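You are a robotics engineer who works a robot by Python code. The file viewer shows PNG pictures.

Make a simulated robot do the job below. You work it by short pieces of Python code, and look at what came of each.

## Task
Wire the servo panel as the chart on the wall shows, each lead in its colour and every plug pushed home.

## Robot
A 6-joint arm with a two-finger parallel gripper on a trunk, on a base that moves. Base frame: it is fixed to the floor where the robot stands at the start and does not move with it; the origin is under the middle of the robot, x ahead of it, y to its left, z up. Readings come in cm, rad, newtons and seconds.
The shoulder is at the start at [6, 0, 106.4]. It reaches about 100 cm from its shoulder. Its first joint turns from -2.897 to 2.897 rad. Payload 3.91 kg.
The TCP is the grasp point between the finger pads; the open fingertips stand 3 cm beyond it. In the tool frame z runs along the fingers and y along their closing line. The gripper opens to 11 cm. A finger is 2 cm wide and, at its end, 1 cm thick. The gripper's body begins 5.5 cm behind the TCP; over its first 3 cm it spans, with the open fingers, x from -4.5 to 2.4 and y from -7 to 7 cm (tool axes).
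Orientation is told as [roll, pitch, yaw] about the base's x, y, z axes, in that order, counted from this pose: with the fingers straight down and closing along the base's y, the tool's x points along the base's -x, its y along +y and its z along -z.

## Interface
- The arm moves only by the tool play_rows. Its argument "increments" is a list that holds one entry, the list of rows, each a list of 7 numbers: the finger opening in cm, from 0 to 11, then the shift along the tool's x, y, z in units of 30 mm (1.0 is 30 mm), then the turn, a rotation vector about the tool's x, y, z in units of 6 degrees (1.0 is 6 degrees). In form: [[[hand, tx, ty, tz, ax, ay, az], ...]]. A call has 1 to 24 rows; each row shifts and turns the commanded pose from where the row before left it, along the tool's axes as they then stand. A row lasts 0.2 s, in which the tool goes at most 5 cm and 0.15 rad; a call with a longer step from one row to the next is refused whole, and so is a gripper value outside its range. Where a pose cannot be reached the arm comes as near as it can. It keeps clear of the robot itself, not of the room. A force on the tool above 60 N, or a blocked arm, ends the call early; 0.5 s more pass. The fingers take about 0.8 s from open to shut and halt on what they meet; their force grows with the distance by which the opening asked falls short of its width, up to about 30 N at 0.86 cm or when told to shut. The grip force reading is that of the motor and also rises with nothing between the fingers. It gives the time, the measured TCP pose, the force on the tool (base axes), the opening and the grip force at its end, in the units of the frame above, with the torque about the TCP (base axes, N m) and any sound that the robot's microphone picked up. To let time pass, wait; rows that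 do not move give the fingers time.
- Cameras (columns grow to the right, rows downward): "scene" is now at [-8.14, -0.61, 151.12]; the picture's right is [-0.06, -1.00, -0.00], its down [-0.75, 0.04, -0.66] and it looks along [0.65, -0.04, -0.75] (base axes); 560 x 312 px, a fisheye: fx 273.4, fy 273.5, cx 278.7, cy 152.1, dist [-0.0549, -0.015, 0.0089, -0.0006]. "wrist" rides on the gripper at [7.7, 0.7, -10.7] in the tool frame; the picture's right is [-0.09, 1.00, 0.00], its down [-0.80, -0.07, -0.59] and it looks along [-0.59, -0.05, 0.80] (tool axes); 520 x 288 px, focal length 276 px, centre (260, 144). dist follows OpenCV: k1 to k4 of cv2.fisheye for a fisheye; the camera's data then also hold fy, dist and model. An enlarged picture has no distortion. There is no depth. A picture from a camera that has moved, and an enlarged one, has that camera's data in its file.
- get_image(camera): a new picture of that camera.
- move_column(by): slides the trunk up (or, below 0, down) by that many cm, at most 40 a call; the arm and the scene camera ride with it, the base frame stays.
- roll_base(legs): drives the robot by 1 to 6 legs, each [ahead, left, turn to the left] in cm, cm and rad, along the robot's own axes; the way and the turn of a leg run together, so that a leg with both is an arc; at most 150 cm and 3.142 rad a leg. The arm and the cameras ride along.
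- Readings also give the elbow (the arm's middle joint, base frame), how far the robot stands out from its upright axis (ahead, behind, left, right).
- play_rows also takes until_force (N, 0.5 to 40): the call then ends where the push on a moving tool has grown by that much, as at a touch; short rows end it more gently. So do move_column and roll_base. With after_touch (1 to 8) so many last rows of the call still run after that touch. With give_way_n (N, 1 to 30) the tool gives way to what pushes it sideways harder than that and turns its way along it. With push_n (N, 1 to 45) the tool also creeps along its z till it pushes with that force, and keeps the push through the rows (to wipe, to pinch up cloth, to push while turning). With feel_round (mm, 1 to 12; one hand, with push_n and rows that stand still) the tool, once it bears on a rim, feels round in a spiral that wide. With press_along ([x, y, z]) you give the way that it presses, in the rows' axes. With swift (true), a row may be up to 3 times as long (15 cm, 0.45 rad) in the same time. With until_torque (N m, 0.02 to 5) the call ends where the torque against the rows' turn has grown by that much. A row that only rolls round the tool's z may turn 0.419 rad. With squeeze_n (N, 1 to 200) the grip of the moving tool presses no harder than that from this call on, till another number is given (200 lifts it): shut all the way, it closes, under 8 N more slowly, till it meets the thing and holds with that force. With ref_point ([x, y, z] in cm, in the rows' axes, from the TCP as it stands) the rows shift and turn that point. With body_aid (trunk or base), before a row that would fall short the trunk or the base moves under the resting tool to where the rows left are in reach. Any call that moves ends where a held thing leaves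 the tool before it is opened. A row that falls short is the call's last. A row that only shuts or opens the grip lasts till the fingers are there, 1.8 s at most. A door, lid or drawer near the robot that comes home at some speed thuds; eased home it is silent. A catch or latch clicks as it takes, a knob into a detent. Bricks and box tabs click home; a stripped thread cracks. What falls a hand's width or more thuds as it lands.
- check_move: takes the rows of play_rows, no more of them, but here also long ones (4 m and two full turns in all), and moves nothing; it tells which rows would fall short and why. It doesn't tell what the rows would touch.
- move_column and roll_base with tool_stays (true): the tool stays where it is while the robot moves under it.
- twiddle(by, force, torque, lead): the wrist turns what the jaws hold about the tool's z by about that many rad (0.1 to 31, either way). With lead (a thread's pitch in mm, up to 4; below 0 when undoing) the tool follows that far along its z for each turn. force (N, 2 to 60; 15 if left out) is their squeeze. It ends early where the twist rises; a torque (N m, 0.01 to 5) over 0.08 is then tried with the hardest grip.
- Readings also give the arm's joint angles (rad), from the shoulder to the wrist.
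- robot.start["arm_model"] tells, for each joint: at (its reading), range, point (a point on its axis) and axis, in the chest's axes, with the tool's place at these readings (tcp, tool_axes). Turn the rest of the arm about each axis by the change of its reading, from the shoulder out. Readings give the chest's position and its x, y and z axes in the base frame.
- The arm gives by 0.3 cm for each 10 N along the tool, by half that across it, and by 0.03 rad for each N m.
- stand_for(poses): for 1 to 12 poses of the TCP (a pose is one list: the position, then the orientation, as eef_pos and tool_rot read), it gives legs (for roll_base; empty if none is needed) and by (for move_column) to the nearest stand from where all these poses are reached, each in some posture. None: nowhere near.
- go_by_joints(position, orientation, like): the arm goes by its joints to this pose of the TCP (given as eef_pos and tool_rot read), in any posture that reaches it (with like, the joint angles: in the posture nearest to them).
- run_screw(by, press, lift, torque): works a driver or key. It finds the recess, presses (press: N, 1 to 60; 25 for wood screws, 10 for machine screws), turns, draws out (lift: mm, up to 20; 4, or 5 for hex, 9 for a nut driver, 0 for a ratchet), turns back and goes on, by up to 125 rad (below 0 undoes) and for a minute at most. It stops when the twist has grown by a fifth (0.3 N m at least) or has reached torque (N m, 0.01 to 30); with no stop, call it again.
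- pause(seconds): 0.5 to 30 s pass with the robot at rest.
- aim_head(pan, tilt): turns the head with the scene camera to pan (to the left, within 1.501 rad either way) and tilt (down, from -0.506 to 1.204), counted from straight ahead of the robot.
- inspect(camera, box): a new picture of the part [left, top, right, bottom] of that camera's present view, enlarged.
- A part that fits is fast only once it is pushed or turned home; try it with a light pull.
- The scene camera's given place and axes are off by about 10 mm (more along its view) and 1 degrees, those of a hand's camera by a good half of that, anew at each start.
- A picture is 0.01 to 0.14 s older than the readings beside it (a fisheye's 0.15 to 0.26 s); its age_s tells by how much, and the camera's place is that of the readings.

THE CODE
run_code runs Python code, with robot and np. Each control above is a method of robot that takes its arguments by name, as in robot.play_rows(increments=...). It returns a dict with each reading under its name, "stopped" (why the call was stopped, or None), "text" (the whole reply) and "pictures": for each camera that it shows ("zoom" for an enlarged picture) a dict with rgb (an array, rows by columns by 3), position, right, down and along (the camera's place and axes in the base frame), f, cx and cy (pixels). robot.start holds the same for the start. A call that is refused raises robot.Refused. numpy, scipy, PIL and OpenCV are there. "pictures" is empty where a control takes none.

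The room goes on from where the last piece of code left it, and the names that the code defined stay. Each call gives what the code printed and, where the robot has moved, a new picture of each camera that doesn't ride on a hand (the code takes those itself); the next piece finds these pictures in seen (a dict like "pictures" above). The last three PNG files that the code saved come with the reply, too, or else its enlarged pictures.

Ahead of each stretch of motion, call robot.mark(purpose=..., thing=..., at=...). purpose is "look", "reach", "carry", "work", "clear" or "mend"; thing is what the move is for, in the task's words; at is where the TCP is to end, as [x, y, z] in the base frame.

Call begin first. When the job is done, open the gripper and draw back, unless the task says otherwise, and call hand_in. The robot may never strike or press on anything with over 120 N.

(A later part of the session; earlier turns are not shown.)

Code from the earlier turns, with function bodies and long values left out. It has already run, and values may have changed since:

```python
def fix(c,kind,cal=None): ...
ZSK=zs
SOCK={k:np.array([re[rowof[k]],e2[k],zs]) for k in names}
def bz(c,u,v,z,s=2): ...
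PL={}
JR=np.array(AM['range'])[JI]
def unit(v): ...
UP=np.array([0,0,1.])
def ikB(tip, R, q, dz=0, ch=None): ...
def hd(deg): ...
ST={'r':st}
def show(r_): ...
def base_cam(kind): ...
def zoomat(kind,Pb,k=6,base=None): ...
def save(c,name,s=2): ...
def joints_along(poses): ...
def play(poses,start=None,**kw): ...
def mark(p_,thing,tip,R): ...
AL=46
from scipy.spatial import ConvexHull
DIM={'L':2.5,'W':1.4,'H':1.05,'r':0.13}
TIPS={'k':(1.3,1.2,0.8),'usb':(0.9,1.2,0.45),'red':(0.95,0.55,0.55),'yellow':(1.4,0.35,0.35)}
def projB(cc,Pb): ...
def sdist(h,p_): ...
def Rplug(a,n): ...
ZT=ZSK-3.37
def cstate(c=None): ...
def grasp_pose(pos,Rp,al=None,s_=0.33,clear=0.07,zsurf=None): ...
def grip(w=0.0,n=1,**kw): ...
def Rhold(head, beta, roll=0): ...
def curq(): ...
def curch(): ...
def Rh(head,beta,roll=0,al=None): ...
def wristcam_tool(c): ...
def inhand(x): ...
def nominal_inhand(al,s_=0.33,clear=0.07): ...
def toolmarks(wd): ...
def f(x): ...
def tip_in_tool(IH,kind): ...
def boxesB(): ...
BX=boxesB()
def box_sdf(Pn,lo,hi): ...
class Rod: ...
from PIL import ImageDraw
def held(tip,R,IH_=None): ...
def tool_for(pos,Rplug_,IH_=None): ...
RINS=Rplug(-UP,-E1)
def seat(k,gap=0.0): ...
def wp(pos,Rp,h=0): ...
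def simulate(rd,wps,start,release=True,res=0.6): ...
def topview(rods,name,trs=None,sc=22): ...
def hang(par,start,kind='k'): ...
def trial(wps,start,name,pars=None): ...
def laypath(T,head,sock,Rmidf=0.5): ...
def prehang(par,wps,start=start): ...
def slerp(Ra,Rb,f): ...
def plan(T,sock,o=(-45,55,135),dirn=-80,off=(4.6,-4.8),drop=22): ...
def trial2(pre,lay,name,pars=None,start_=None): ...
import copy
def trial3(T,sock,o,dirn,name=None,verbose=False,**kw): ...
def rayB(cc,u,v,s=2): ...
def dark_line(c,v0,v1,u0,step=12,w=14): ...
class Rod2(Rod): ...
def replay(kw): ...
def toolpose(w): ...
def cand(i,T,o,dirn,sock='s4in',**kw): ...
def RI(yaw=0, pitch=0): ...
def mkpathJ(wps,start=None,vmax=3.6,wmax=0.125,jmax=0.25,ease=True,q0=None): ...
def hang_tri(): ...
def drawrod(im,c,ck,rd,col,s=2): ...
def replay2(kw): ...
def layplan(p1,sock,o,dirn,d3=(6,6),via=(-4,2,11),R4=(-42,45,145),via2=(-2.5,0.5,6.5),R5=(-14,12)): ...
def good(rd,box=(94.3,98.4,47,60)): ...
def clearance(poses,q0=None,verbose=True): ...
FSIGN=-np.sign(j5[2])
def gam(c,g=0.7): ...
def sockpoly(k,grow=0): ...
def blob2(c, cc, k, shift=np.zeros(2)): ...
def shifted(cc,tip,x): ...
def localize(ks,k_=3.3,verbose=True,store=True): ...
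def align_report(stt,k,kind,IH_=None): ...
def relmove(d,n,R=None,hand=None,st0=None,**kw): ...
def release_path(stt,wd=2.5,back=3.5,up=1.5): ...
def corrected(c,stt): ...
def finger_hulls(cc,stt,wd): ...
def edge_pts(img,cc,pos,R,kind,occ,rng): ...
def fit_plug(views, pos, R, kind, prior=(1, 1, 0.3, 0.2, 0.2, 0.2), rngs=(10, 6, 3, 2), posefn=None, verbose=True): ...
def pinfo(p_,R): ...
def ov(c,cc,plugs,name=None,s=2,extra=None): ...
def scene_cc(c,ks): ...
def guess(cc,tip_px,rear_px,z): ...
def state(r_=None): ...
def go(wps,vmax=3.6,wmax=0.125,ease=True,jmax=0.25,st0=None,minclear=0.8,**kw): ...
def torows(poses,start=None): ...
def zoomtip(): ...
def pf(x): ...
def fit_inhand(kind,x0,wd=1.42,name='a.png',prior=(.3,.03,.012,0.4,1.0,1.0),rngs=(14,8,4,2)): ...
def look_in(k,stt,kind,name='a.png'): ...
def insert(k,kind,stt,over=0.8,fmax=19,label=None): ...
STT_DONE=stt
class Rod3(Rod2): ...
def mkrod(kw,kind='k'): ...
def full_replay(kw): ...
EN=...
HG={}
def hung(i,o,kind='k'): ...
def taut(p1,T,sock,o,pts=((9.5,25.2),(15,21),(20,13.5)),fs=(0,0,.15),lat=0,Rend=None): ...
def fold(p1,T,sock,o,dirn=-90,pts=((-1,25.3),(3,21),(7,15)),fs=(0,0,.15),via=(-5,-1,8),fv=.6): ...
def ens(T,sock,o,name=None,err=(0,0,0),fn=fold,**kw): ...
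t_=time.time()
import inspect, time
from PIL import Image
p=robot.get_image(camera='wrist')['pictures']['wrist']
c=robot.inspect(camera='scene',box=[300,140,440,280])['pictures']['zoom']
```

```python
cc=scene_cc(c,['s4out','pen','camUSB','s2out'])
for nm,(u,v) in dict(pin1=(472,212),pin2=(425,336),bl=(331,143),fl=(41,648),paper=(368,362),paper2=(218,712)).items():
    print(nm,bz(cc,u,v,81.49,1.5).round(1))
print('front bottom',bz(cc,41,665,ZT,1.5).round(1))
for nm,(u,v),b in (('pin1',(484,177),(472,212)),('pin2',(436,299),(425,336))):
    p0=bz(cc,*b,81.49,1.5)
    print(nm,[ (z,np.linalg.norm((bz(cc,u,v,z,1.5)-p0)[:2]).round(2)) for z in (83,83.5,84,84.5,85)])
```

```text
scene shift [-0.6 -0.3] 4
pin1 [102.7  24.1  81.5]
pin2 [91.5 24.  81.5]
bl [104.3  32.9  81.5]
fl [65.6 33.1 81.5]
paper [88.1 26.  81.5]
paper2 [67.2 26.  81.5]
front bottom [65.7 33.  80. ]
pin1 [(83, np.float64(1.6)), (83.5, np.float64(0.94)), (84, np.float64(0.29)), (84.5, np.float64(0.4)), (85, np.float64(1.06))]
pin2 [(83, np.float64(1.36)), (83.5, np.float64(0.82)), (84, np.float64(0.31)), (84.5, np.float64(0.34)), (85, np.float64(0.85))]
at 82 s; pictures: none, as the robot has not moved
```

```python
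if len(BX)==14:
    BX=np.concatenate([BX,[[[102.4,23.8,80],[103.0,24.4,84.3]],[[91.2,23.7,80],[91.8,24.3,84.3]]]])
BX[13,1,0]=104.4
ZB=81.49
def ens2(T,sock,o,fn,name=None,err=(0,0,0),kind='k',idx=None,**kw):
    rods=[]; print(T,sock,o,kw,err)
    for i in idx or range(len(EN)):
        if (i,o,kind) not in HG:
            rd=mkrod(EN[i],kind); st_=wp([80,50,120],Rhold(*o))
            for j in range(30): rd.step(*held(*st_[:2]),damp=0.02)
            HG[i,o,kind]=(rd,rd.pc+(DIM['L']/2+TIPS[kind][0])*rd.Re[:,0]-[80,50,120])
        rd0,off=HG[i,o,kind]; rd=copy.deepcopy(rd0); rd.prev=None; p1=np.array(T)-off+err
        simulate(rd,[wp(p1,Rhold(*o))]+fn(np.array(T,float),sock,o,**kw),wp(p1+[0,0,1.5],Rhold(*o))[:2],res=0.8); rods.append(rd); print('    ',rd.info(),' off',off.round(1))
    if name: topview2(rods,name)
    return rods
def topview2(rods,name,sc=16):
    W_,H_=int(60*sc),int(46*sc); im=Image.new('RGB',(W_,H_+int(16*sc)),'white'); d=ImageDraw.Draw(im)
    f=lambda p_:((75-p_[1])*sc,(109-p_[0])*sc); g=lambda p_:((75-p_[1])*sc,H_+(95-p_[2])*sc)
    for lo,hi in BX: d.rectangle([f(hi),f(lo)],outline='gray')
    for k,v in SOCK.items(): x,y=f(v); d.ellipse([x-4,y-4,x+4,y+4],outline='black')
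    d.line([g([0,75,ZSK]),g([0,35,ZSK])],fill='gray')
    cols=['red','green','blue','orange','purple','brown','cyan','magenta']
    for i,rd in enumerate(rods):
        for ff in(f,g):
            d.line([ff(p_) for p_ in rd.prev[:rd.N+1]],fill=cols[i%8],width=2)
            q=np.array([ff(p_) for p_ in rd.prev[rd.N+1:]]); d.polygon([tuple(a) for a in q[ConvexHull(q).vertices]],outline=cols[i%8])
    im.save(name)
def line(T,sock,o,pts=((5,25.5),(12,22.5),(18,16)),fs=(0,.05,.3),via=(-2.5,-1.5,7),fv=.7,dirn=None):
    Rp=Rhold(*o); S_=seat(sock); u=unit(np.r_[(S_-T)[:2],0]) if dirn is None else hd(dirn)
    return [wp(T+u*a+UP*h,slerp(Rp,RINS,f)) for (a,h),f in zip(pts,fs)]+[wp(S_+via,slerp(Rp,RINS,fv)),wp(S_+[0,0,2.2],RINS),wp(S_,RINS)]
t=time.time()
_=ens2((96,26,ZB),'s2out',(-90,-20,0),line,'a.png',pts=((0,25),(6,22),(13,16)),fs=(0,.05,.3),dirn=80,via=(-3,-1.5,8))
print(time.time()-t)
_=ens2((96,26,ZB),'s2out',(67,-20,0),line,'b.png',pts=((9.5,25.2),(15,21),(19,14)),fs=(0,0,.15),via=(-1.5,-1,6))
```

```text
(96, 26, 81.49) s2out (-90, -20, 0) {'pts': ((0, 25), (6, 22), (13, 16)), 'fs': (0, 0.05, 0.3), 'dirn': 80, 'via': (-3, -1.5, 8)} (0, 0, 0)
     pos [97.  34.4 80.5] head 174 pitch 1 roll 179  off [  0.    4.4 -26.4]
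     pos [99.8 35.4 81.6] head -112 pitch 27 roll 162  off [  0.    4.3 -26.4]
     pos [99.9 36.4 81.8] head -99 pitch 6 roll 180  off [  0.    4.8 -26.3]
     pos [99.5 35.4 81.6] head -116 pitch 25 roll 163  off [  0.    5.1 -26.3]
     pos [100.   35.6  81.8] head -107 pitch 24 roll 180  off [  0.    5.  -26.3]
     pos [97.2 33.9 80.5] head -176 pitch 2 roll -179  off [  0.    4.6 -26.4]
7.1812498569488525
(96, 26, 81.49) s2out (67, -20, 0) {'pts': ((9.5, 25.2), (15, 21), (19, 14)), 'fs': (0, 0, 0.15), 'via': (-1.5, -1, 6)} (0, 0, 0)
     pos [97.5 28.5 82.1] head -127 pitch -0 roll 9  off [ -1.7  -4.  -26.4]
     pos [98.  29.2 82. ] head -129 pitch -0 roll 0  off [ -1.7  -4.  -26.4]
     pos [98.  28.7 82. ] head -124 pitch -0 roll 0  off [ -1.9  -4.4 -26.3]
     pos [98.8 28.1 82. ] head -118 pitch 0 roll 0  off [ -2.   -4.7 -26.3]
     pos [98.7 29.4 82. ] head -131 pitch -2 roll 0  off [ -1.9  -4.6 -26.3]
     pos [97.7 28.4 82. ] head -125 pitch 0 roll 0  off [ -1.8  -4.3 -26.4]
at 82 s; pictures: a.png, b.png
```

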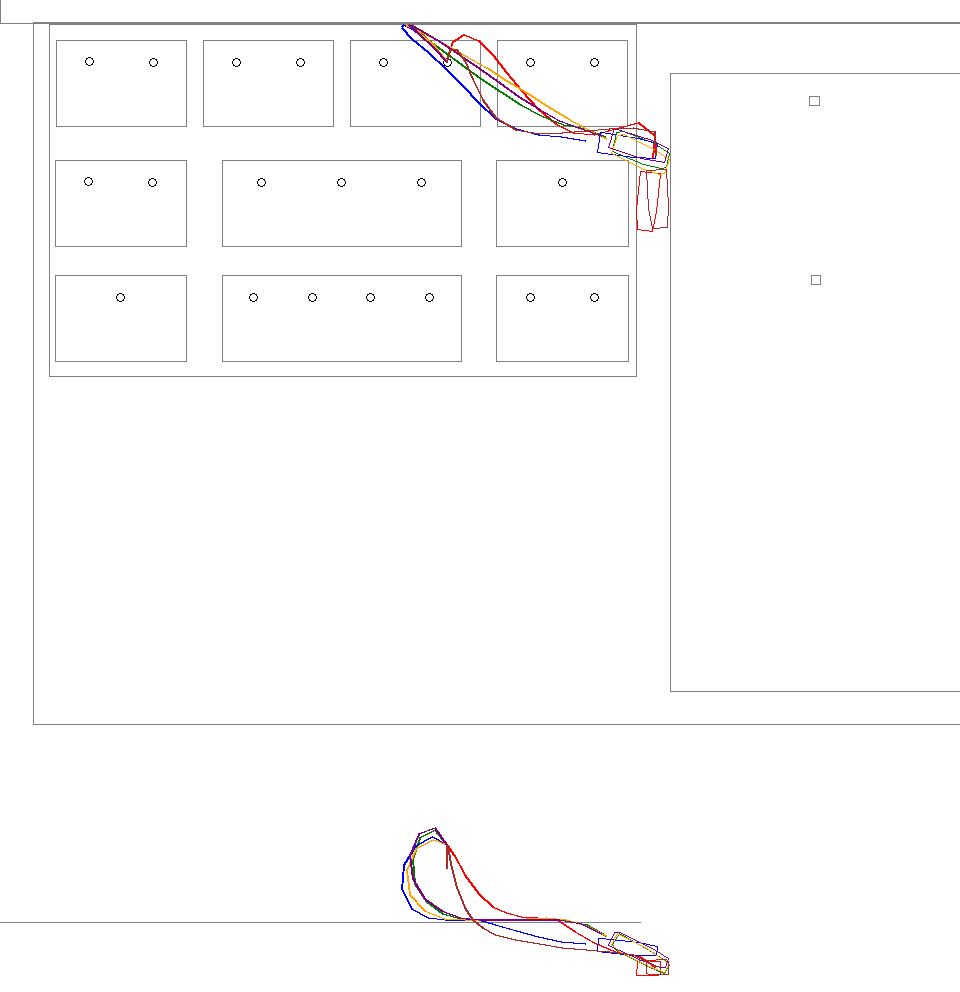

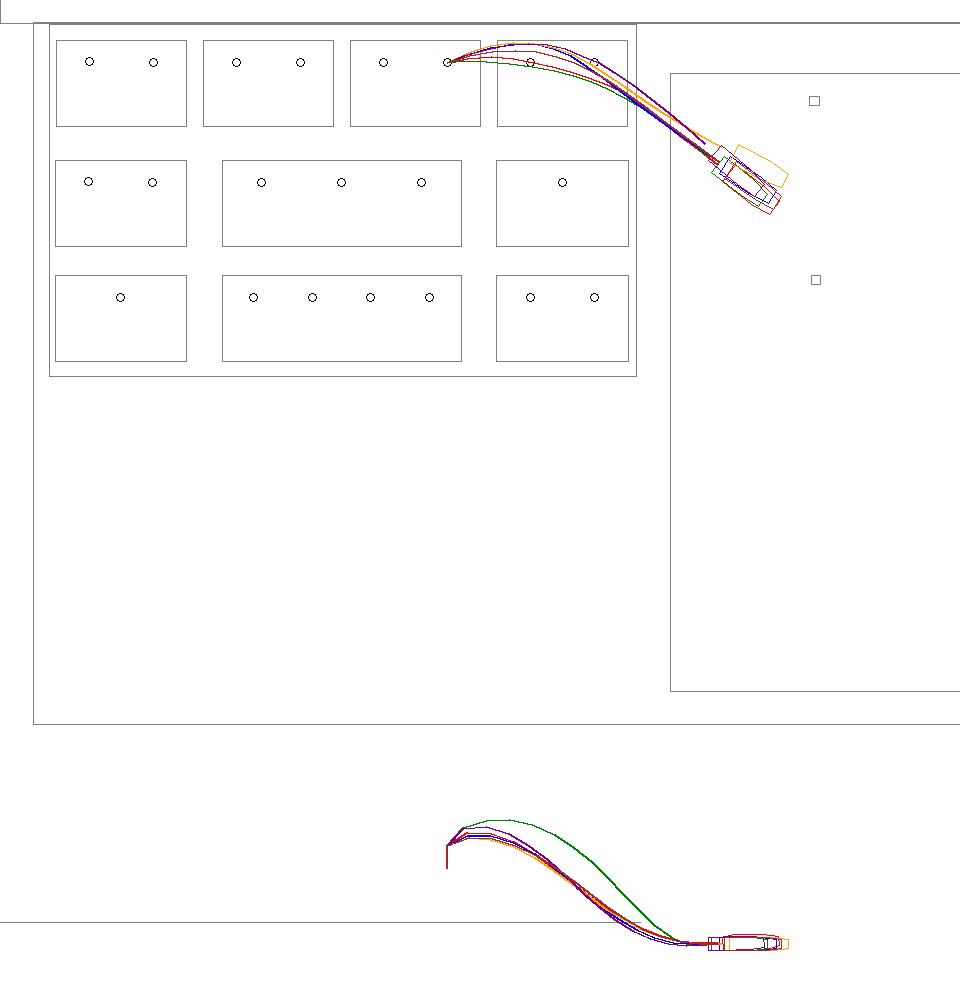

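```python
BX0=BX.copy()
def plugbox(k,top=88.5): s=SOCK[k]; return [[[s[0]-.52,s[1]-.73,80],[s[0]+.52,s[1]+.73,85.9]],[[s[0]-.15,s[1]-.2,80],[s[0]+.15,s[1]+.2,top]]]
BX=np.concatenate([BX0,plugbox('s4in')])
_=ens2((95,27,ZB),'s2out',(90,-20,0),line,'a.png',pts=((9.5,25.2),(15,20),(18.5,13)),fs=(0,0,.15),dirn=90,via=(-4,-0.5,4),fv=.75)
_=ens2((94,27.5,ZB),'s2out',(100,-20,0),line,'b.png',pts=((9.5,25.2),(15,20),(18.5,13)),fs=(0,0,.15),dirn=100,via=(-5,-0.5,4),fv=.75)
_=ens2((97,26,ZB),'s2out',(90,-20,0),line,None,pts=((9.5,25.2),(15,20),(18.5,13)),fs=(0,0,.15),dirn=90,via=(-4,-0.5,4),fv=.75)
BX=BX0.copy()
```

```text
(95, 27, 81.49) s2out (90, -20, 0) {'pts': ((9.5, 25.2), (15, 20), (18.5, 13)), 'fs': (0, 0, 0.15), 'dirn': 90, 'via': (-4, -0.5, 4), 'fv': 0.75} (0, 0, 0)
     pos [96.8 29.4 82. ] head -131 pitch -1 roll 0  off [  0.   -4.4 -26.4]
     pos [96.6 29.6 82. ] head -130 pitch -0 roll 0  off [  0.   -4.3 -26.4]
     pos [96.6 28.4 82. ] head -116 pitch -0 roll 0  off [  0.   -4.8 -26.3]
     pos [98.1 28.2 82. ] head -120 pitch 0 roll 0  off [  0.   -5.1 -26.3]
     pos [97.4 29.6 82. ] head -133 pitch -1 roll 0  off [  0.   -5.  -26.3]
     pos [96.7 29.3 82. ] head -131 pitch 0 roll 0  off [  0.   -4.6 -26.4]
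(94, 27.5, 81.49) s2out (100, -20, 0) {'pts': ((9.5, 25.2), (15, 20), (18.5, 13)), 'fs': (0, 0, 0.15), 'dirn': 100, 'via': (-5, -0.5, 4), 'fv': 0.75} (0, 0, 0)
     pos [95.9 29.6 82.1] head -124 pitch -5 roll 0  off [  0.8  -4.3 -26.4]
     pos [95.9 30.2 82. ] head -133 pitch -0 roll 0  off [  0.7  -4.2 -26.4]
     pos [95.9 28.8 82. ] head -121 pitch -0 roll 0  off [  0.8  -4.7 -26.3]
     pos [96.8 28.4 82. ] head -124 pitch 0 roll 0  off [  0.9  -5.  -26.3]
     pos [96.8 29.9 82. ] head -138 pitch -2 roll 0  off [  0.9  -4.9 -26.3]
     pos [95.9 29.8 82. ] head -133 pitch 0 roll 0  off [  0.8  -4.5 -26.4]
(97, 26, 81.49) s2out (90, -20, 0) {'pts': ((9.5, 25.2), (15, 20), (18.5, 13)), 'fs': (0, 0, 0.15), 'dirn': 90, 'via': (-4, -0.5, 4), 'fv': 0.75} (0, 0, 0)
     pos [98.3 28.2 82.2] head -121 pitch -2 roll 20  off [  0.   -4.4 -26.4]
     pos [98.4 28.7 82. ] head -123 pitch -0 roll 0  off [  0.   -4.3 -26.4]
     pos [98.5 28.  82. ] head -127 pitch -0 roll 0  off [  0.   -4.8 -26.3]
     pos [99.7 27.5 82. ] head -119 pitch -0 roll 0  off [  0.   -5.1 -26.3]
     pos [99.1 28.6 82. ] head -123 pitch -1 roll 0  off [  0.   -5.  -26.3]
     pos [98.6 28.5 82. ] head -124 pitch 0 roll 0  off [  0.   -4.6 -26.4]
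at 82 s; pictures: a.png, b.png
```

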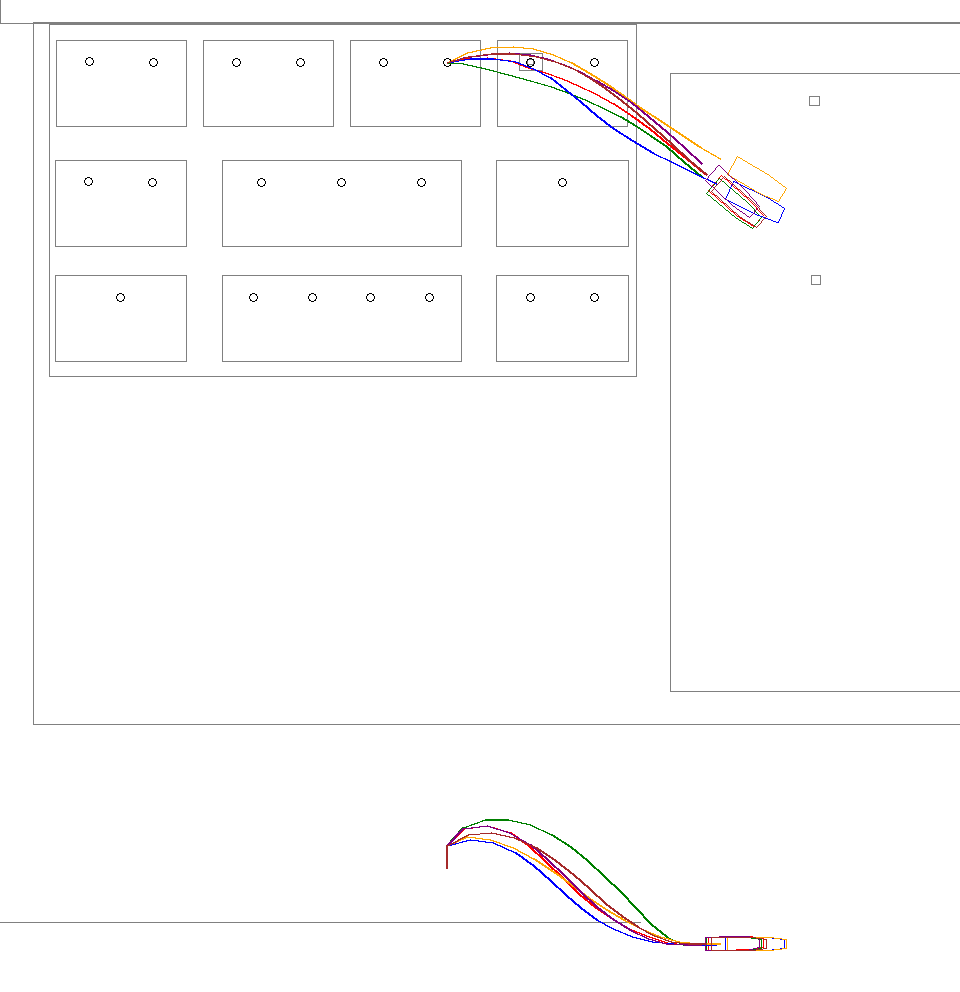

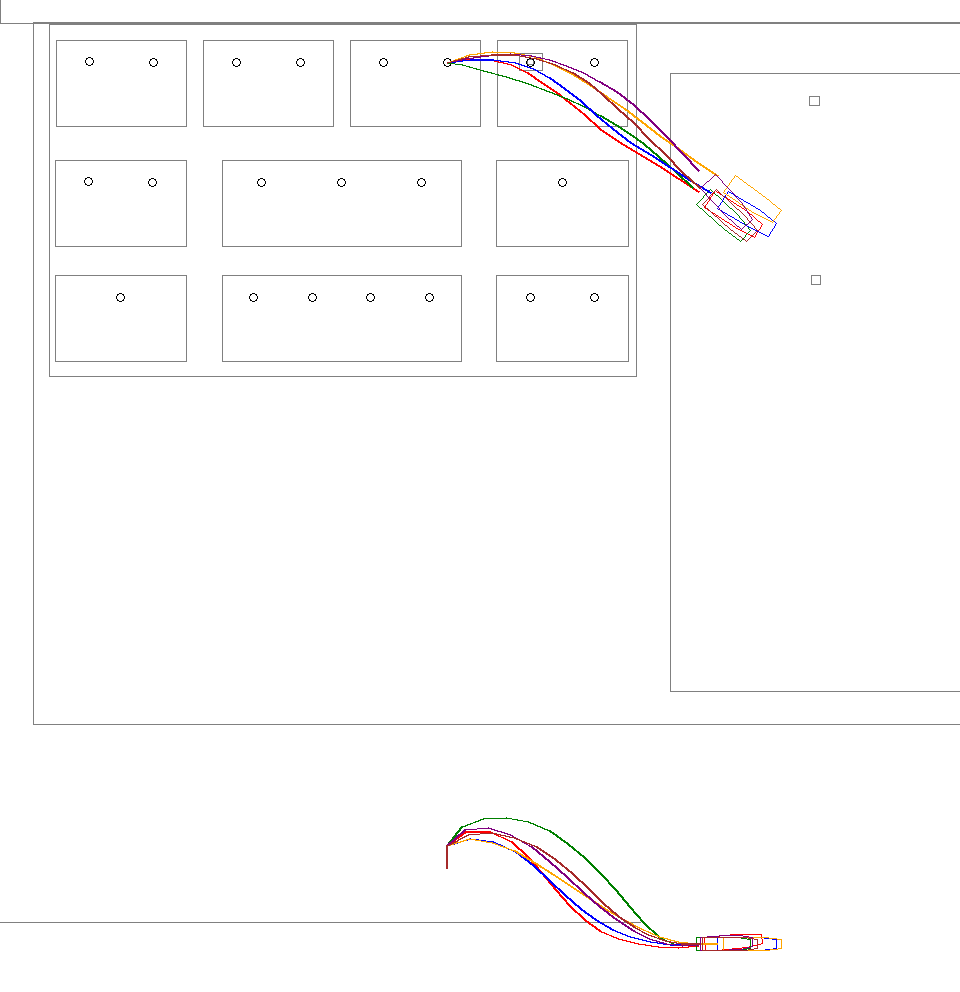

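```python
IH=nominal_inhand(AL); print(AL,IH.round(2))
pre,w1=release_path(STT_DONE)
g,Rg=grasp_pose(PL['k3L'],Rplug(hd(90),UP))
hov=g+[0,-0.8,2.4]
ST['hand']=2.5
def chk(wps,start,q0=None,**kw):
    ps=mkpathJ(wps,start,q0=q0,**kw); q=curq() if q0 is None else q0; ch=curch(); Q=[]; oks=True
    for t,R,h in ps:
        q,ok=ikB(t,R,q,0,ch); Q.append(q); oks&=ok
    Q=np.array(Q); print('rows',len(ps),'ok',oks,'min',Q.min(0).round(2),'max',Q.max(0).round(2),'end',Q[-1].round(2)); clearance(ps,q0); return ps,Q[-1]
W1=[w1,(np.array([92,59,93.5]),slerp(STT_DONE[1],Rg,.3),2.3),(np.array([78,62.5,88.5]),slerp(STT_DONE[1],Rg,.85),2.0),(hov,Rg,2.0)]
ps,q=chk(W1,pre[-1][:2])
o=(90,-20,0); T=np.array([95,27,ZB]); p1=T-[0,-4.6,-26.4]
W2=[wp(PL['k3L']+[0,-0.8,4],Rhold(90,0)),wp([74.8,56,97],Rhold(90,-10)),wp([76,44,107.5],Rhold(*o)),wp([86,37,112.5],Rhold(*o)),wp(p1+[0,0,1.5],Rhold(*o))]
ps,q=chk(W2,(g,Rg),q)
W3=[wp(p1,Rhold(*o))]+line(T,'s2out',o,pts=((9.5,25.2),(15,20),(18.5,13)),fs=(0,0,.15),dirn=90,via=(-4,-0.5,4),fv=.75)[:-1]
ps,q=chk(W3,ps[-1][:2],q)
g2,Rg2=grasp_pose(np.array([96.7,29.3,82.0]),Rplug(hd(-125),UP),62); g3,Rg3=grasp_pose(np.array([96.7,29.3,82.0]),Rplug(hd(-105),UP),47)
ps,q=chk([(ps[-1][0]+[-4,0,4],ps[-1][1],2.5),(g2+[0,1,3],Rg2,2.5),(g2,Rg2,2.5),(g3,Rg3,2.5)],ps[-1][:2],q)
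ps,q=chk([wp([96,36,90],slerp(Rhold(-105,0),RINS,.3)),wp([99,54,89],slerp(Rhold(-105,0),RINS,.9)),wp(seat('s3in')+[0,0,2],RINS)],ps[-1][:2],q)
```

```text
46 [-0.41  0.    2.95 46.    0.    0.  ]
rows 20 ok True min [ 1.14  0.42  1.24 -0.85  0.34  0.88] max [1.33 0.74 1.56 0.87 1.17 1.41] end [1.33 0.48 1.56 0.87 1.08 1.39]
clearance {'cam': (3.9, [104.2, 56.3, 85.5]), 'body': (6.1, [104.2, 56.3, 85.5]), 'wrist': (9.0, [104.2, 56.3, 85.5]), 'fore': (9.2, [104.2, 56.3, 85.5])}
rows 18 ok True min [1.32 0.32 0.06 0.85 1.06 1.38] max [2.01 0.99 1.57 1.34 2.15 1.91] end [2.01 0.99 0.06 1.34 2.15 1.91]
clearance {'cam': (10.2, [95.0, 31.8, 109.7]), 'body': (6.7, [74.8, 64.8, 82.3]), 'wrist': (8.0, [95.0, 31.8, 109.7]), 'fore': (10.5, [95.0, 31.8, 109.7])}
rows 24 ok True min [ 1.37  0.68  0.14 -0.41  0.36  0.43] max [2.   0.98 1.3  1.3  2.13 1.84] end [ 1.37  0.71  1.3  -0.41  0.36  0.52]
clearance {'cam': (5.5, [104.9, 47.0, 86.5]), 'body': (6.0, [96.8, 46.4, 90.8]), 'wrist': (7.7, [94.9, 45.5, 95.7]), 'fore': (7.4, [94.9, 45.5, 95.7])}
rows 20 ok True min [ 1.36  0.57  0.59 -0.69  0.38 -1.1 ] max [ 1.53  1.06  1.37 -0.08  1.8   0.52] end [ 1.46  1.03  0.84 -0.69  1.59 -1.1 ]
clearance {'cam': (6.7, [103.7, 47.0, 87.7]), 'body': (1.4, [96.5, 29.8, 84.6]), 'wrist': (0.1, [96.5, 29.8, 84.6]), 'fore': (0.7, [96.5, 29.8, 84.6])}
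rows 18 ok True min [ 1.17  0.6   0.81 -0.69  0.46 -1.07] max [ 1.45  1.01  1.34 -0.2   1.61  0.92] end [ 1.17  0.77  1.24 -0.69  0.46  0.92]
clearance {'cam': (5.3, [104.9, 60.2, 86.3]), 'body': (2.7, [96.5, 29.6, 83.3]), 'wrist': (2.6, [96.5, 29.6, 83.3]), 'fore': (4.5, [96.5, 29.6, 83.3])}
at 82 s; pictures: none, as the robot has not moved
```

```python
qh=np.array([1.6,0.6,0.8,1.2,1.7,1.8])
for o in [(90,-20,0),(90,-30,0),(90,-40,0),(80,-25,0),(80,-35,0),(70,-25,0),(70,-35,0),(60,-25,0)]:
    offs=np.mean([hung(i,o)[1] for i in (0,3)],0)
    t,R,_=wp(T-offs+[0,0,1.5],Rhold(*o)); q,ok=ikB(t,R,qh,0,curch()); print(o,offs.round(1),ok,q.round(2))
```

```text
(90, -20, 0) [  0.   -4.8 -26.4] True [2.   0.99 0.07 1.33 2.15 1.91]
(90, -30, 0) [  0.   -4.3 -27. ] True [2.04 1.   0.13 1.5  2.11 1.92]
(90, -40, 0) [  0.   -3.9 -27.5] True [2.07 1.02 0.19 1.65 2.08 1.92]
(80, -25, 0) [ -0.8  -4.5 -26.7] True [2.03 0.89 0.3  1.32 1.96 1.85]
(80, -35, 0) [ -0.7  -4.1 -27.2] True [2.07 0.9  0.36 1.48 1.94 1.83]
(70, -25, 0) [ -1.6  -4.3 -26.7] True [2.03 0.8  0.47 1.25 1.79 1.82]
(70, -35, 0) [ -1.4  -3.9 -27.2] True [2.08 0.8  0.53 1.42 1.77 1.77]
(60, -25, 0) [ -2.3  -3.9 -26.7] True [2.03 0.71 0.61 1.2  1.6  1.82]
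at 82 s; pictures: none, as the robot has not moved
```

```python
BX=np.concatenate([BX0,plugbox('s4in')])
o=(70,-25,0); kwB=dict(pts=((9.5,25.4),(15,20),(18.5,13)),fs=(0,0,.15),dirn=82,via=(-4,-0.5,4),fv=.75)
_=ens2((94.5,27.3,ZB),'s2out',o,line,'a.png',**kwB)
_=ens2((94.5,27.3,ZB),'s2out',o,line,None,err=(-1,1.5,0),idx=[0,2,4],**kwB)
_=ens2((94.5,27.3,ZB),'s2out',o,line,None,err=(1,-1.5,0),idx=[1,3,5],**kwB)
BX=BX0.copy()
```

```text
(94.5, 27.3, 81.49) s2out (70, -25, 0) {'pts': ((9.5, 25.4), (15, 20), (18.5, 13)), 'fs': (0, 0, 0.15), 'dirn': 82, 'via': (-4, -0.5, 4), 'fv': 0.75} (0, 0, 0)
     pos [93.  30.6 82. ] head -132 pitch 0 roll 177  off [ -1.4  -3.9 -26.8]
     pos [96.2 29.6 82. ] head -132 pitch -0 roll 0  off [ -1.4  -3.9 -26.7]
     pos [96.4 29.1 82. ] head -128 pitch -0 roll 0  off [ -1.6  -4.3 -26.7]
     pos [97.5 28.2 82. ] head -123 pitch 0 roll 0  off [ -1.7  -4.6 -26.6]
     pos [94.7 30.6 82. ] head -138 pitch -2 roll 180  off [ -1.6  -4.5 -26.6]
     pos [96.4 29.4 82. ] head -131 pitch 0 roll 0  off [ -1.5  -4.2 -26.7]
(94.5, 27.3, 81.49) s2out (70, -25, 0) {'pts': ((9.5, 25.4), (15, 20), (18.5, 13)), 'fs': (0, 0, 0.15), 'dirn': 82, 'via': (-4, -0.5, 4), 'fv': 0.75} (-1, 1.5, 0)
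     pos [95.2 30.3 82.1] head -134 pitch -5 roll 0  off [ -1.4  -3.9 -26.8]
     pos [95.1 29.7 82. ] head -129 pitch -0 roll 0  off [ -1.6  -4.3 -26.7]
     pos [95.4 30.4 82. ] head -138 pitch -2 roll 0  off [ -1.6  -4.5 -26.6]
(94.5, 27.3, 81.49) s2out (70, -25, 0) {'pts': ((9.5, 25.4), (15, 20), (18.5, 13)), 'fs': (0, 0, 0.15), 'dirn': 82, 'via': (-4, -0.5, 4), 'fv': 0.75} (1, -1.5, 0)
     pos [95.3 29.3 82.3] head -119 pitch -0 roll 121  off [ -1.4  -3.9 -26.7]
     pos [97.1 28.2 82. ] head -120 pitch 0 roll 0  off [ -1.7  -4.6 -26.6]
     pos [97.2 28.3 82. ] head -121 pitch 0 roll 0  off [ -1.5  -4.2 -26.7]
at 82 s; pictures: a.png
```

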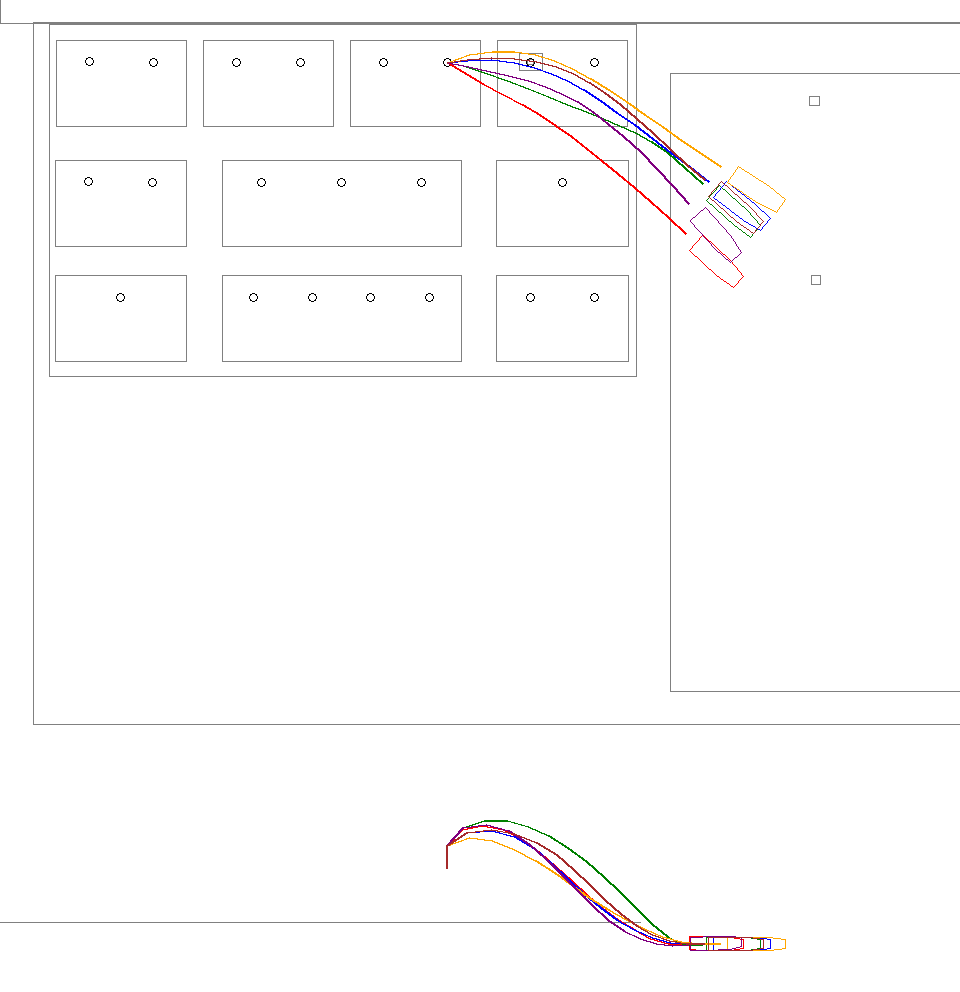

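```python
ST['hand']=2.5
ps=pre+mkpathJ(W1,pre[-1][:2])
assert joints_along(ps); clearance(ps)
mark('reach','black lead (SERVO 2 OUT to SERVO 3 IN), first plug',g,Rg)
r=play(ps,STT_DONE)
Z=zoomat('wrist',PL['k3L'],3); cc=fix(Z,'w'); st=state()
occ=finger_hulls(cc,st,2.0)
ov(Z,cc,[(PL['k3L'],Rplug(hd(90),UP),'k')],'a.png',extra=[])
save(base_cam('wrist'),'w.png')
```

```text
rows 23 ik ok True limit hit False min [ 1.14  0.42  1.24 -0.89  0.32  0.88] max [1.33 0.77 1.56 0.87 1.17 1.41] max step [0.03 0.07 0.06 0.16 0.13 0.06]
clearance {'cam': (2.5, [104.9, 56.3, 84.1]), 'body': (4.6, [104.9, 56.3, 84.1]), 'wrist': (7.5, [104.9, 56.3, 84.1]), 'fore': (7.5, [104.9, 56.3, 84.1])}
t=87.4 tip [74.81 64.2  83.27] z [-0.007  0.697 -0.717] y [ 1.     0.001 -0.009] F [-0.1  0.2 -0.3] w 2.0 gf 0.0 q [1.33 0.48 1.55 0.87 1.09 1.4 ] stop: None
    ["joints allow a turn about the tool's z of: [1.571, -4.363]"]
    err [-0.03  0.03  0.15] [0.006 0.009 0.002]
at 87 s; pictures: scene, a.png, w.png
```

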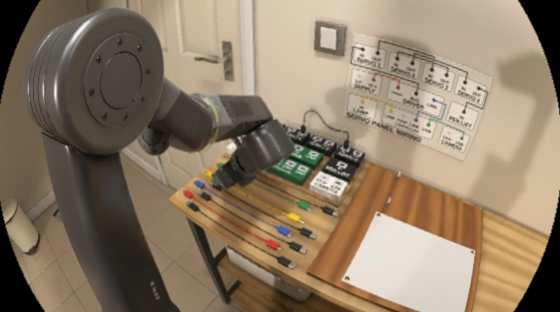

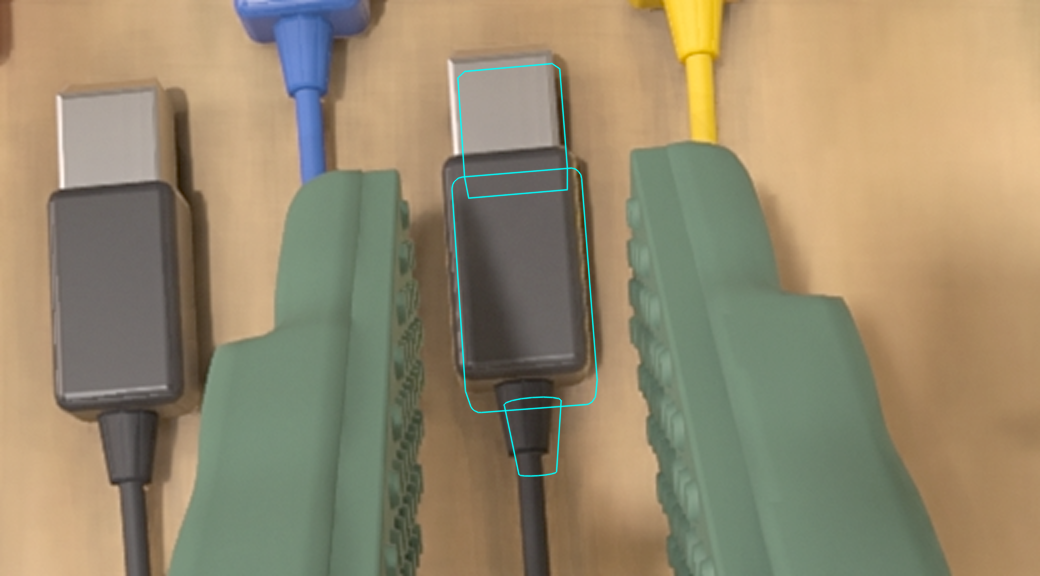

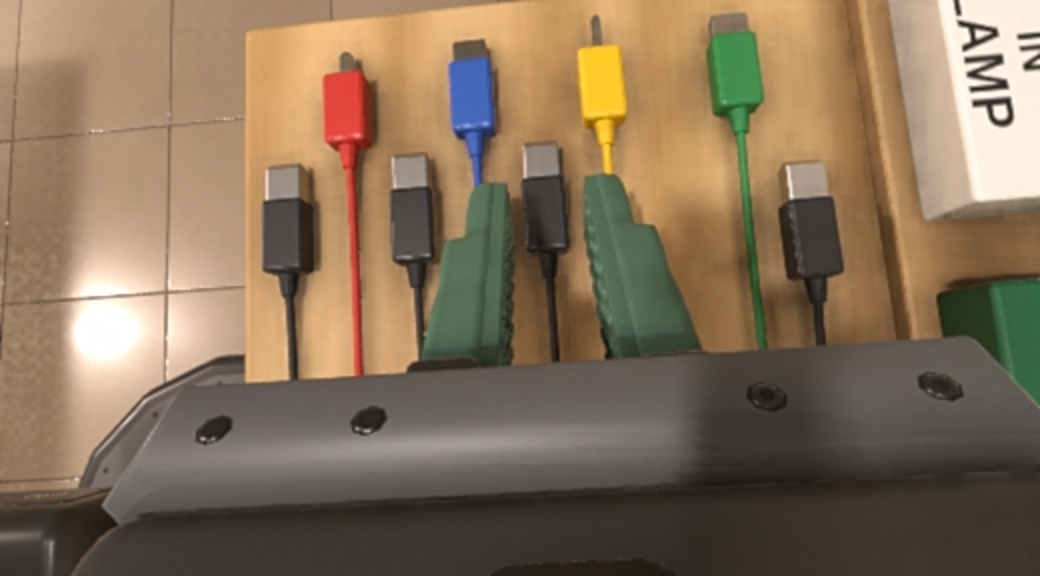

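```python
zc=ZT+DIM['H']/2
pp,Rp=fit_plug([(Z,cc,occ,1)],np.r_[PL['k3L'][:2],zc],Rplug(hd(90),UP),'k',prior=(1,1,.1,.02,.02,.2),rngs=(25,12,6,3,2))
ov(Z,cc,[(pp,Rp,'k')],'a.png')
CZ={}
ims=[]
for nm,kind in (('redL','red'),('blueL','usb'),('yellowL','yellow'),('greenL','usb')):
    z=zoomat('wrist',PL[nm]+[0,0.3,0],3.6); c2=fix(z,'w'); oc=finger_hulls(c2,st,2.0)
    p2,R2=fit_plug([(z,c2,oc,1)],np.r_[PL[nm][:2]+(pp-PL['k3L'])[:2],zc],Rplug(hd(90),UP),kind,prior=(1,1,.1,.02,.02,.2),rngs=(14,8,4,2))
    CZ[nm]=(z,c2,p2,R2); im=ov(z,c2,[(p2,R2,kind)]); u=int(projB(c2,p2)[0,0]*2); ims.append(im[:,max(u-140,0):max(u-140,0)+280])
Image.fromarray(np.hstack(ims)).save('b.png')
```

```text
fit n [98] rms 0.4 pos [74.74 64.91 80.83] head 90.6 pitch 12.8 roll 0.2
fit n [62] rms 0.43 pos [68.71 68.48 82.31] head 96.5 pitch 13.6 roll 0.7
fit n [93] rms 0.18 pos [72.49 69.26 80.77] head 90.3 pitch 2.3 roll -0.3
fit n [90] rms 0.12 pos [76.93 69.28 80.71] head 90.0 pitch 0.2 roll 2.0
fit n [100] rms 0.22 pos [81.43 69.36 80.55] head 89.8 pitch 0.8 roll 0.1
at 87 s; pictures: a.png, b.png
```

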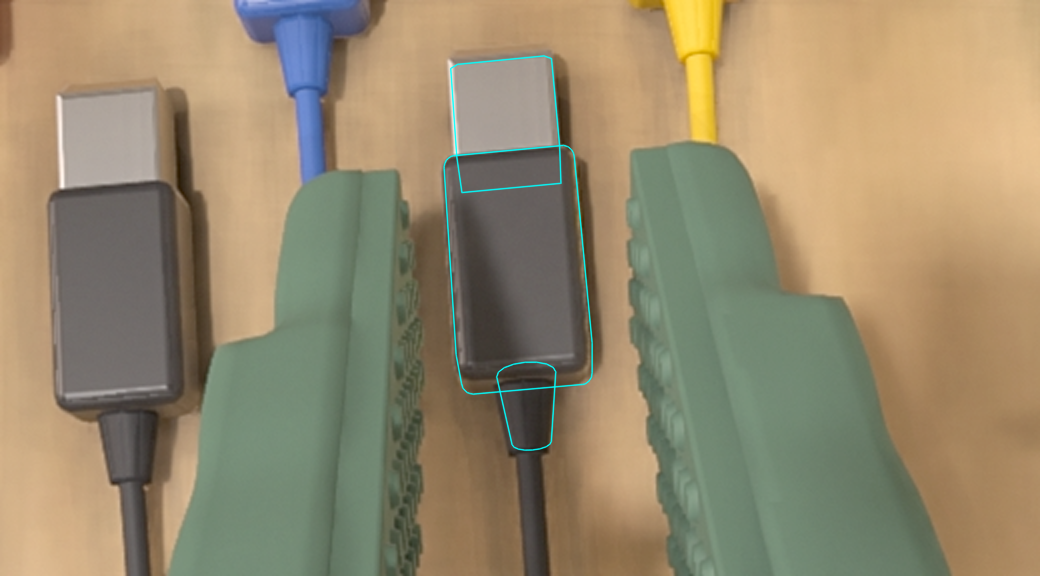

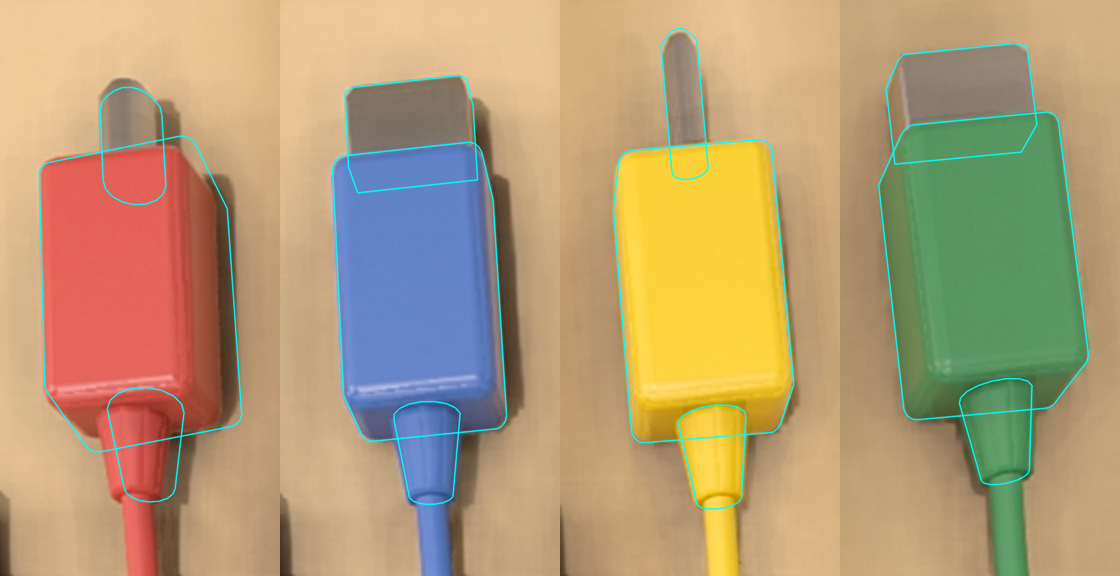

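```python
def fit_flat(views,pos,head,kind,rngs=(20,10,6,3,2),freez=False):
    pos=np.array(pos,float)
    pf=lambda x:(pos+[x[0],x[1],x[2] if freez else 0],Rplug(hd(head+np.degrees(x[5])),UP))
    return fit_plug(views,pos,Rplug(hd(head),UP),kind,prior=(2,2,1,.02,.02,.5),rngs=rngs,posefn=pf)
pp,Rp=fit_flat([(Z,cc,occ,1)],np.r_[74.74,64.95,zc],90,'k',rngs=(8,5,3,2))
_=fit_flat([(Z,cc,occ,1)],pp,90,'k',rngs=(5,3,2),freez=True)
ov(Z,cc,[(pp,Rp,'k')],'a.png')
ims=[]
for nm,kind in (('redL','red'),('blueL','usb'),('yellowL','yellow'),('greenL','usb')):
    z,c2,_,_=CZ[nm]; oc=finger_hulls(c2,st,2.0)
    p2,R2=fit_flat([(z,c2,oc,1)],np.r_[PL[nm][:2]+(pp-PL['k3L'])[:2],zc],90,kind,rngs=(8,5,3,2)); _=fit_flat([(z,c2,oc,1)],p2,90,kind,rngs=(5,3,2),freez=True)
    CZ[nm]=(z,c2,p2,R2); im=ov(z,c2,[(p2,R2,kind)]); u=int(projB(c2,p2)[0,0]*2); ims.append(im[:,max(u-140,0):max(u-140,0)+280])
Image.fromarray(np.hstack(ims)).save('b.png')
```

```text
fit n [101] rms 0.29 pos [74.74 64.98 80.5 ] head 90.8 pitch -0.0 roll 0.0
fit n [101] rms 0.29 pos [74.74 64.94 80.63] head 90.8 pitch -0.0 roll 0.0
fit n [78] rms 0.46 pos [67.94 69.4  80.5 ] head 89.9 pitch -0.0 roll 0.0
fit n [78] rms 0.2 pos [68.05 69.25 80.76] head 90.1 pitch -0.0 roll 0.0
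fit n [95] rms 0.47 pos [72.45 69.38 80.5 ] head 89.9 pitch -0.0 roll 0.0
fit n [95] rms 0.49 pos [72.48 69.31 80.63] head 90.1 pitch -0.0 roll 0.0
fit n [97] rms 0.36 pos [76.96 69.38 80.5 ] head 90.2 pitch -0.0 roll 0.0
fit n [97] rms 0.26 pos [76.92 69.22 80.82] head 90.0 pitch -0.0 roll 0.0
fit n [99] rms 0.24 pos [81.45 69.38 80.5 ] head 90.0 pitch -0.0 roll 0.0
fit n [99] rms 0.25 pos [81.45 69.37 80.51] head 90.0 pitch -0.0 roll 0.0
at 87 s; pictures: a.png, b.png
```

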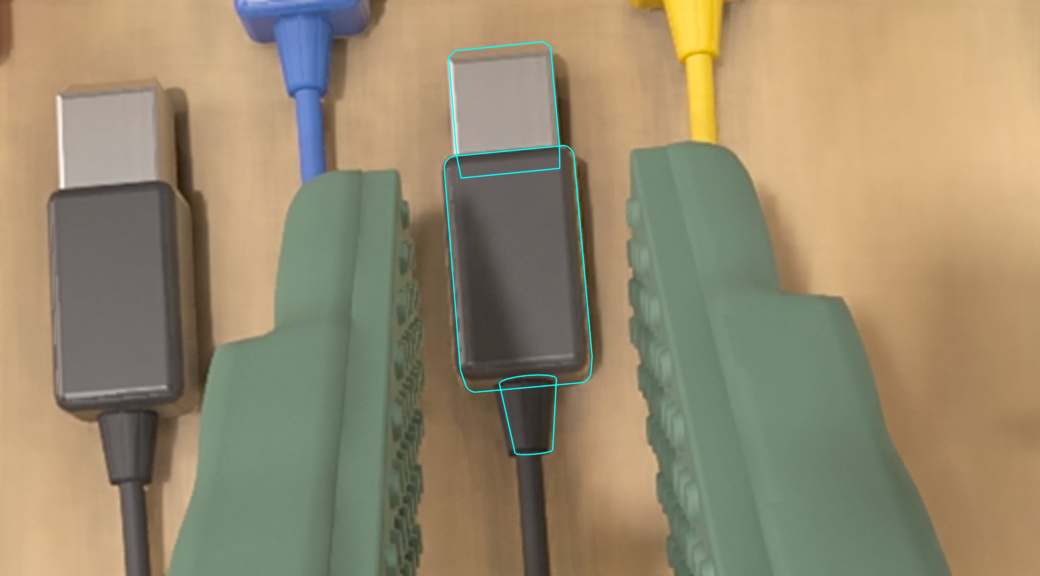

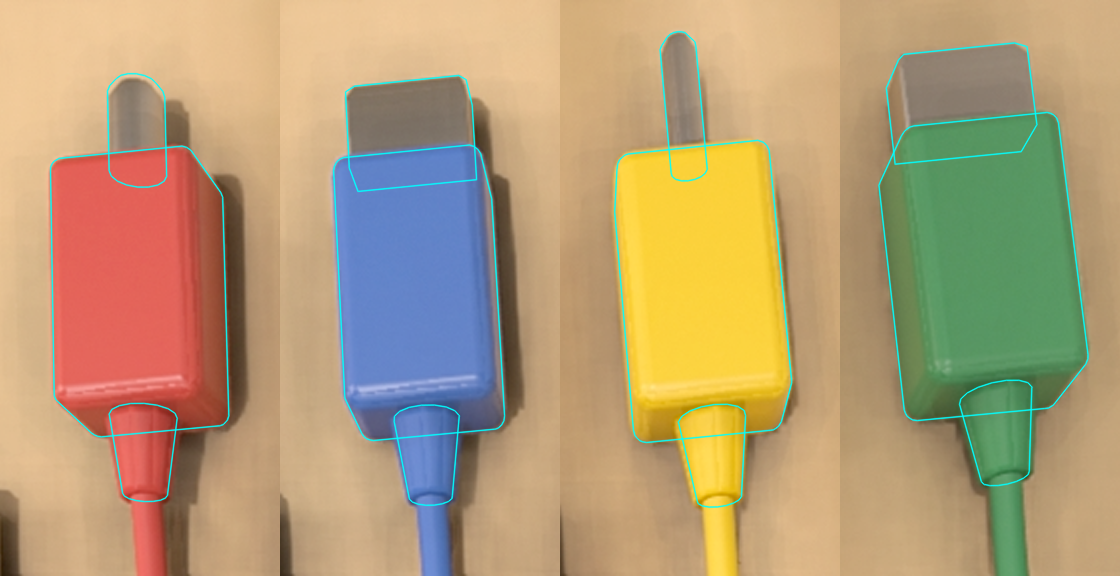

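```python
def pick(pp,head,al=None,s_=0.33,clear=0.07,st=None,close=True,**kw):
    st=st or state(); g,Rg=grasp_pose(np.array(pp),Rplug(hd(head),UP),al,s_,clear); h=ST['hand']
    mid=np.r_[g[:2]+(st[0]-g)[:2]*0.12,g[2]+1.15]
    r_=go([(mid,Rg,h),(g,Rg,h)],vmax=0.6,st0=st,until_force=3,**kw)
    if close and not r_['stopped']: grip(0.0)
    return r_
r=pick(pp,90.3)
IH=fit_inhand('k',nominal_inhand(AL))
```

```text
rows 7 ik ok True limit hit False min [1.31 0.48 1.55 0.87 1.03 1.35] max [1.33 0.52 1.57 0.9  1.09 1.4 ] max step [0.01 0.01 0.   0.01 0.01 0.01]
clearance {'cam': (14.8, [74.7, 65.3, 80.8]), 'body': (5.2, [74.7, 65.3, 80.8]), 'wrist': (8.4, [74.7, 65.3, 80.8]), 'fore': (17.3, [74.7, 65.3, 80.8])}
t=89.7 tip [74.81 65.3  80.69] z [-0.004  0.692 -0.722] y [ 1.     0.002 -0.004] F [0.2 0.7 2.4] w 1.99 gf 0.0 q [1.31 0.52 1.57 0.89 1.03 1.36] stop: stopped in row 7: the force on the tool changed by as much as was asked; the commanded pose now lies on the row's line, as far along as the tool got
    ["joints allow a turn about the tool's z of: [1.571, -4.363]", "stopped in row 7: the force on the tool changed by as much as was asked; the commanded pose now lies on the row's line, as far along as the tool got"]
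    err [0.17 0.02 0.01] [-0.     0.004 -0.003]
in hand [-0.53 -0.09  2.84 45.87  0.24  0.07] shift in plug axes [-0.16  0.09 -0.  ] finger corner behind face by 0.06
at 90 s; pictures: scene, a.png
```

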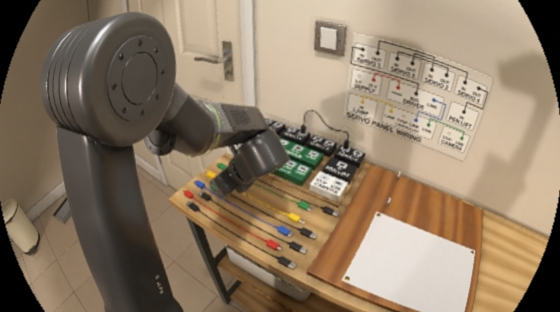

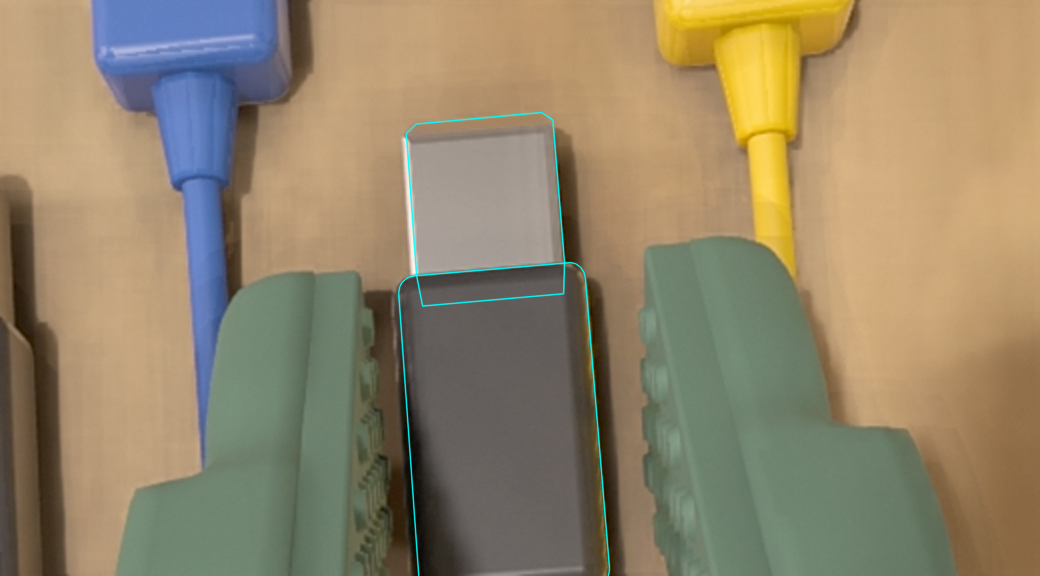

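```python
st=state()
rows_=torows([(st[0]+[-0.08,-0.19,0.05],st[1],2.0),(st[0]+[-0.08,-0.19,0.05],st[1],2.0)],st)+[[0,0,0,0,0,0,0]]
r=robot.play_rows(increments=[rows_]); ST['hand']=0.0; show(r)
IH=fit_inhand('k',nominal_inhand(AL))
```

```text
t=90.9 tip [74.69 65.08 80.81] z [-0.     0.691 -0.723] y [1.    0.001 0.001] F [ 0.9  0.4 -0.3] w 1.41 gf 29.9 q [1.31 0.52 1.57 0.89 1.03 1.35] stop: None
    ['mean force: [-0.05, -0.02, -0.05]', "joints allow a turn about the tool's z of: [1.571, -4.363]"]
in hand [-0.37  0.01  2.99 34.58 -0.35  0.06] shift in plug axes [ 0.05 -0.01  0.01] finger corner behind face by 0.48
at 91 s; pictures: scene, a.png
```

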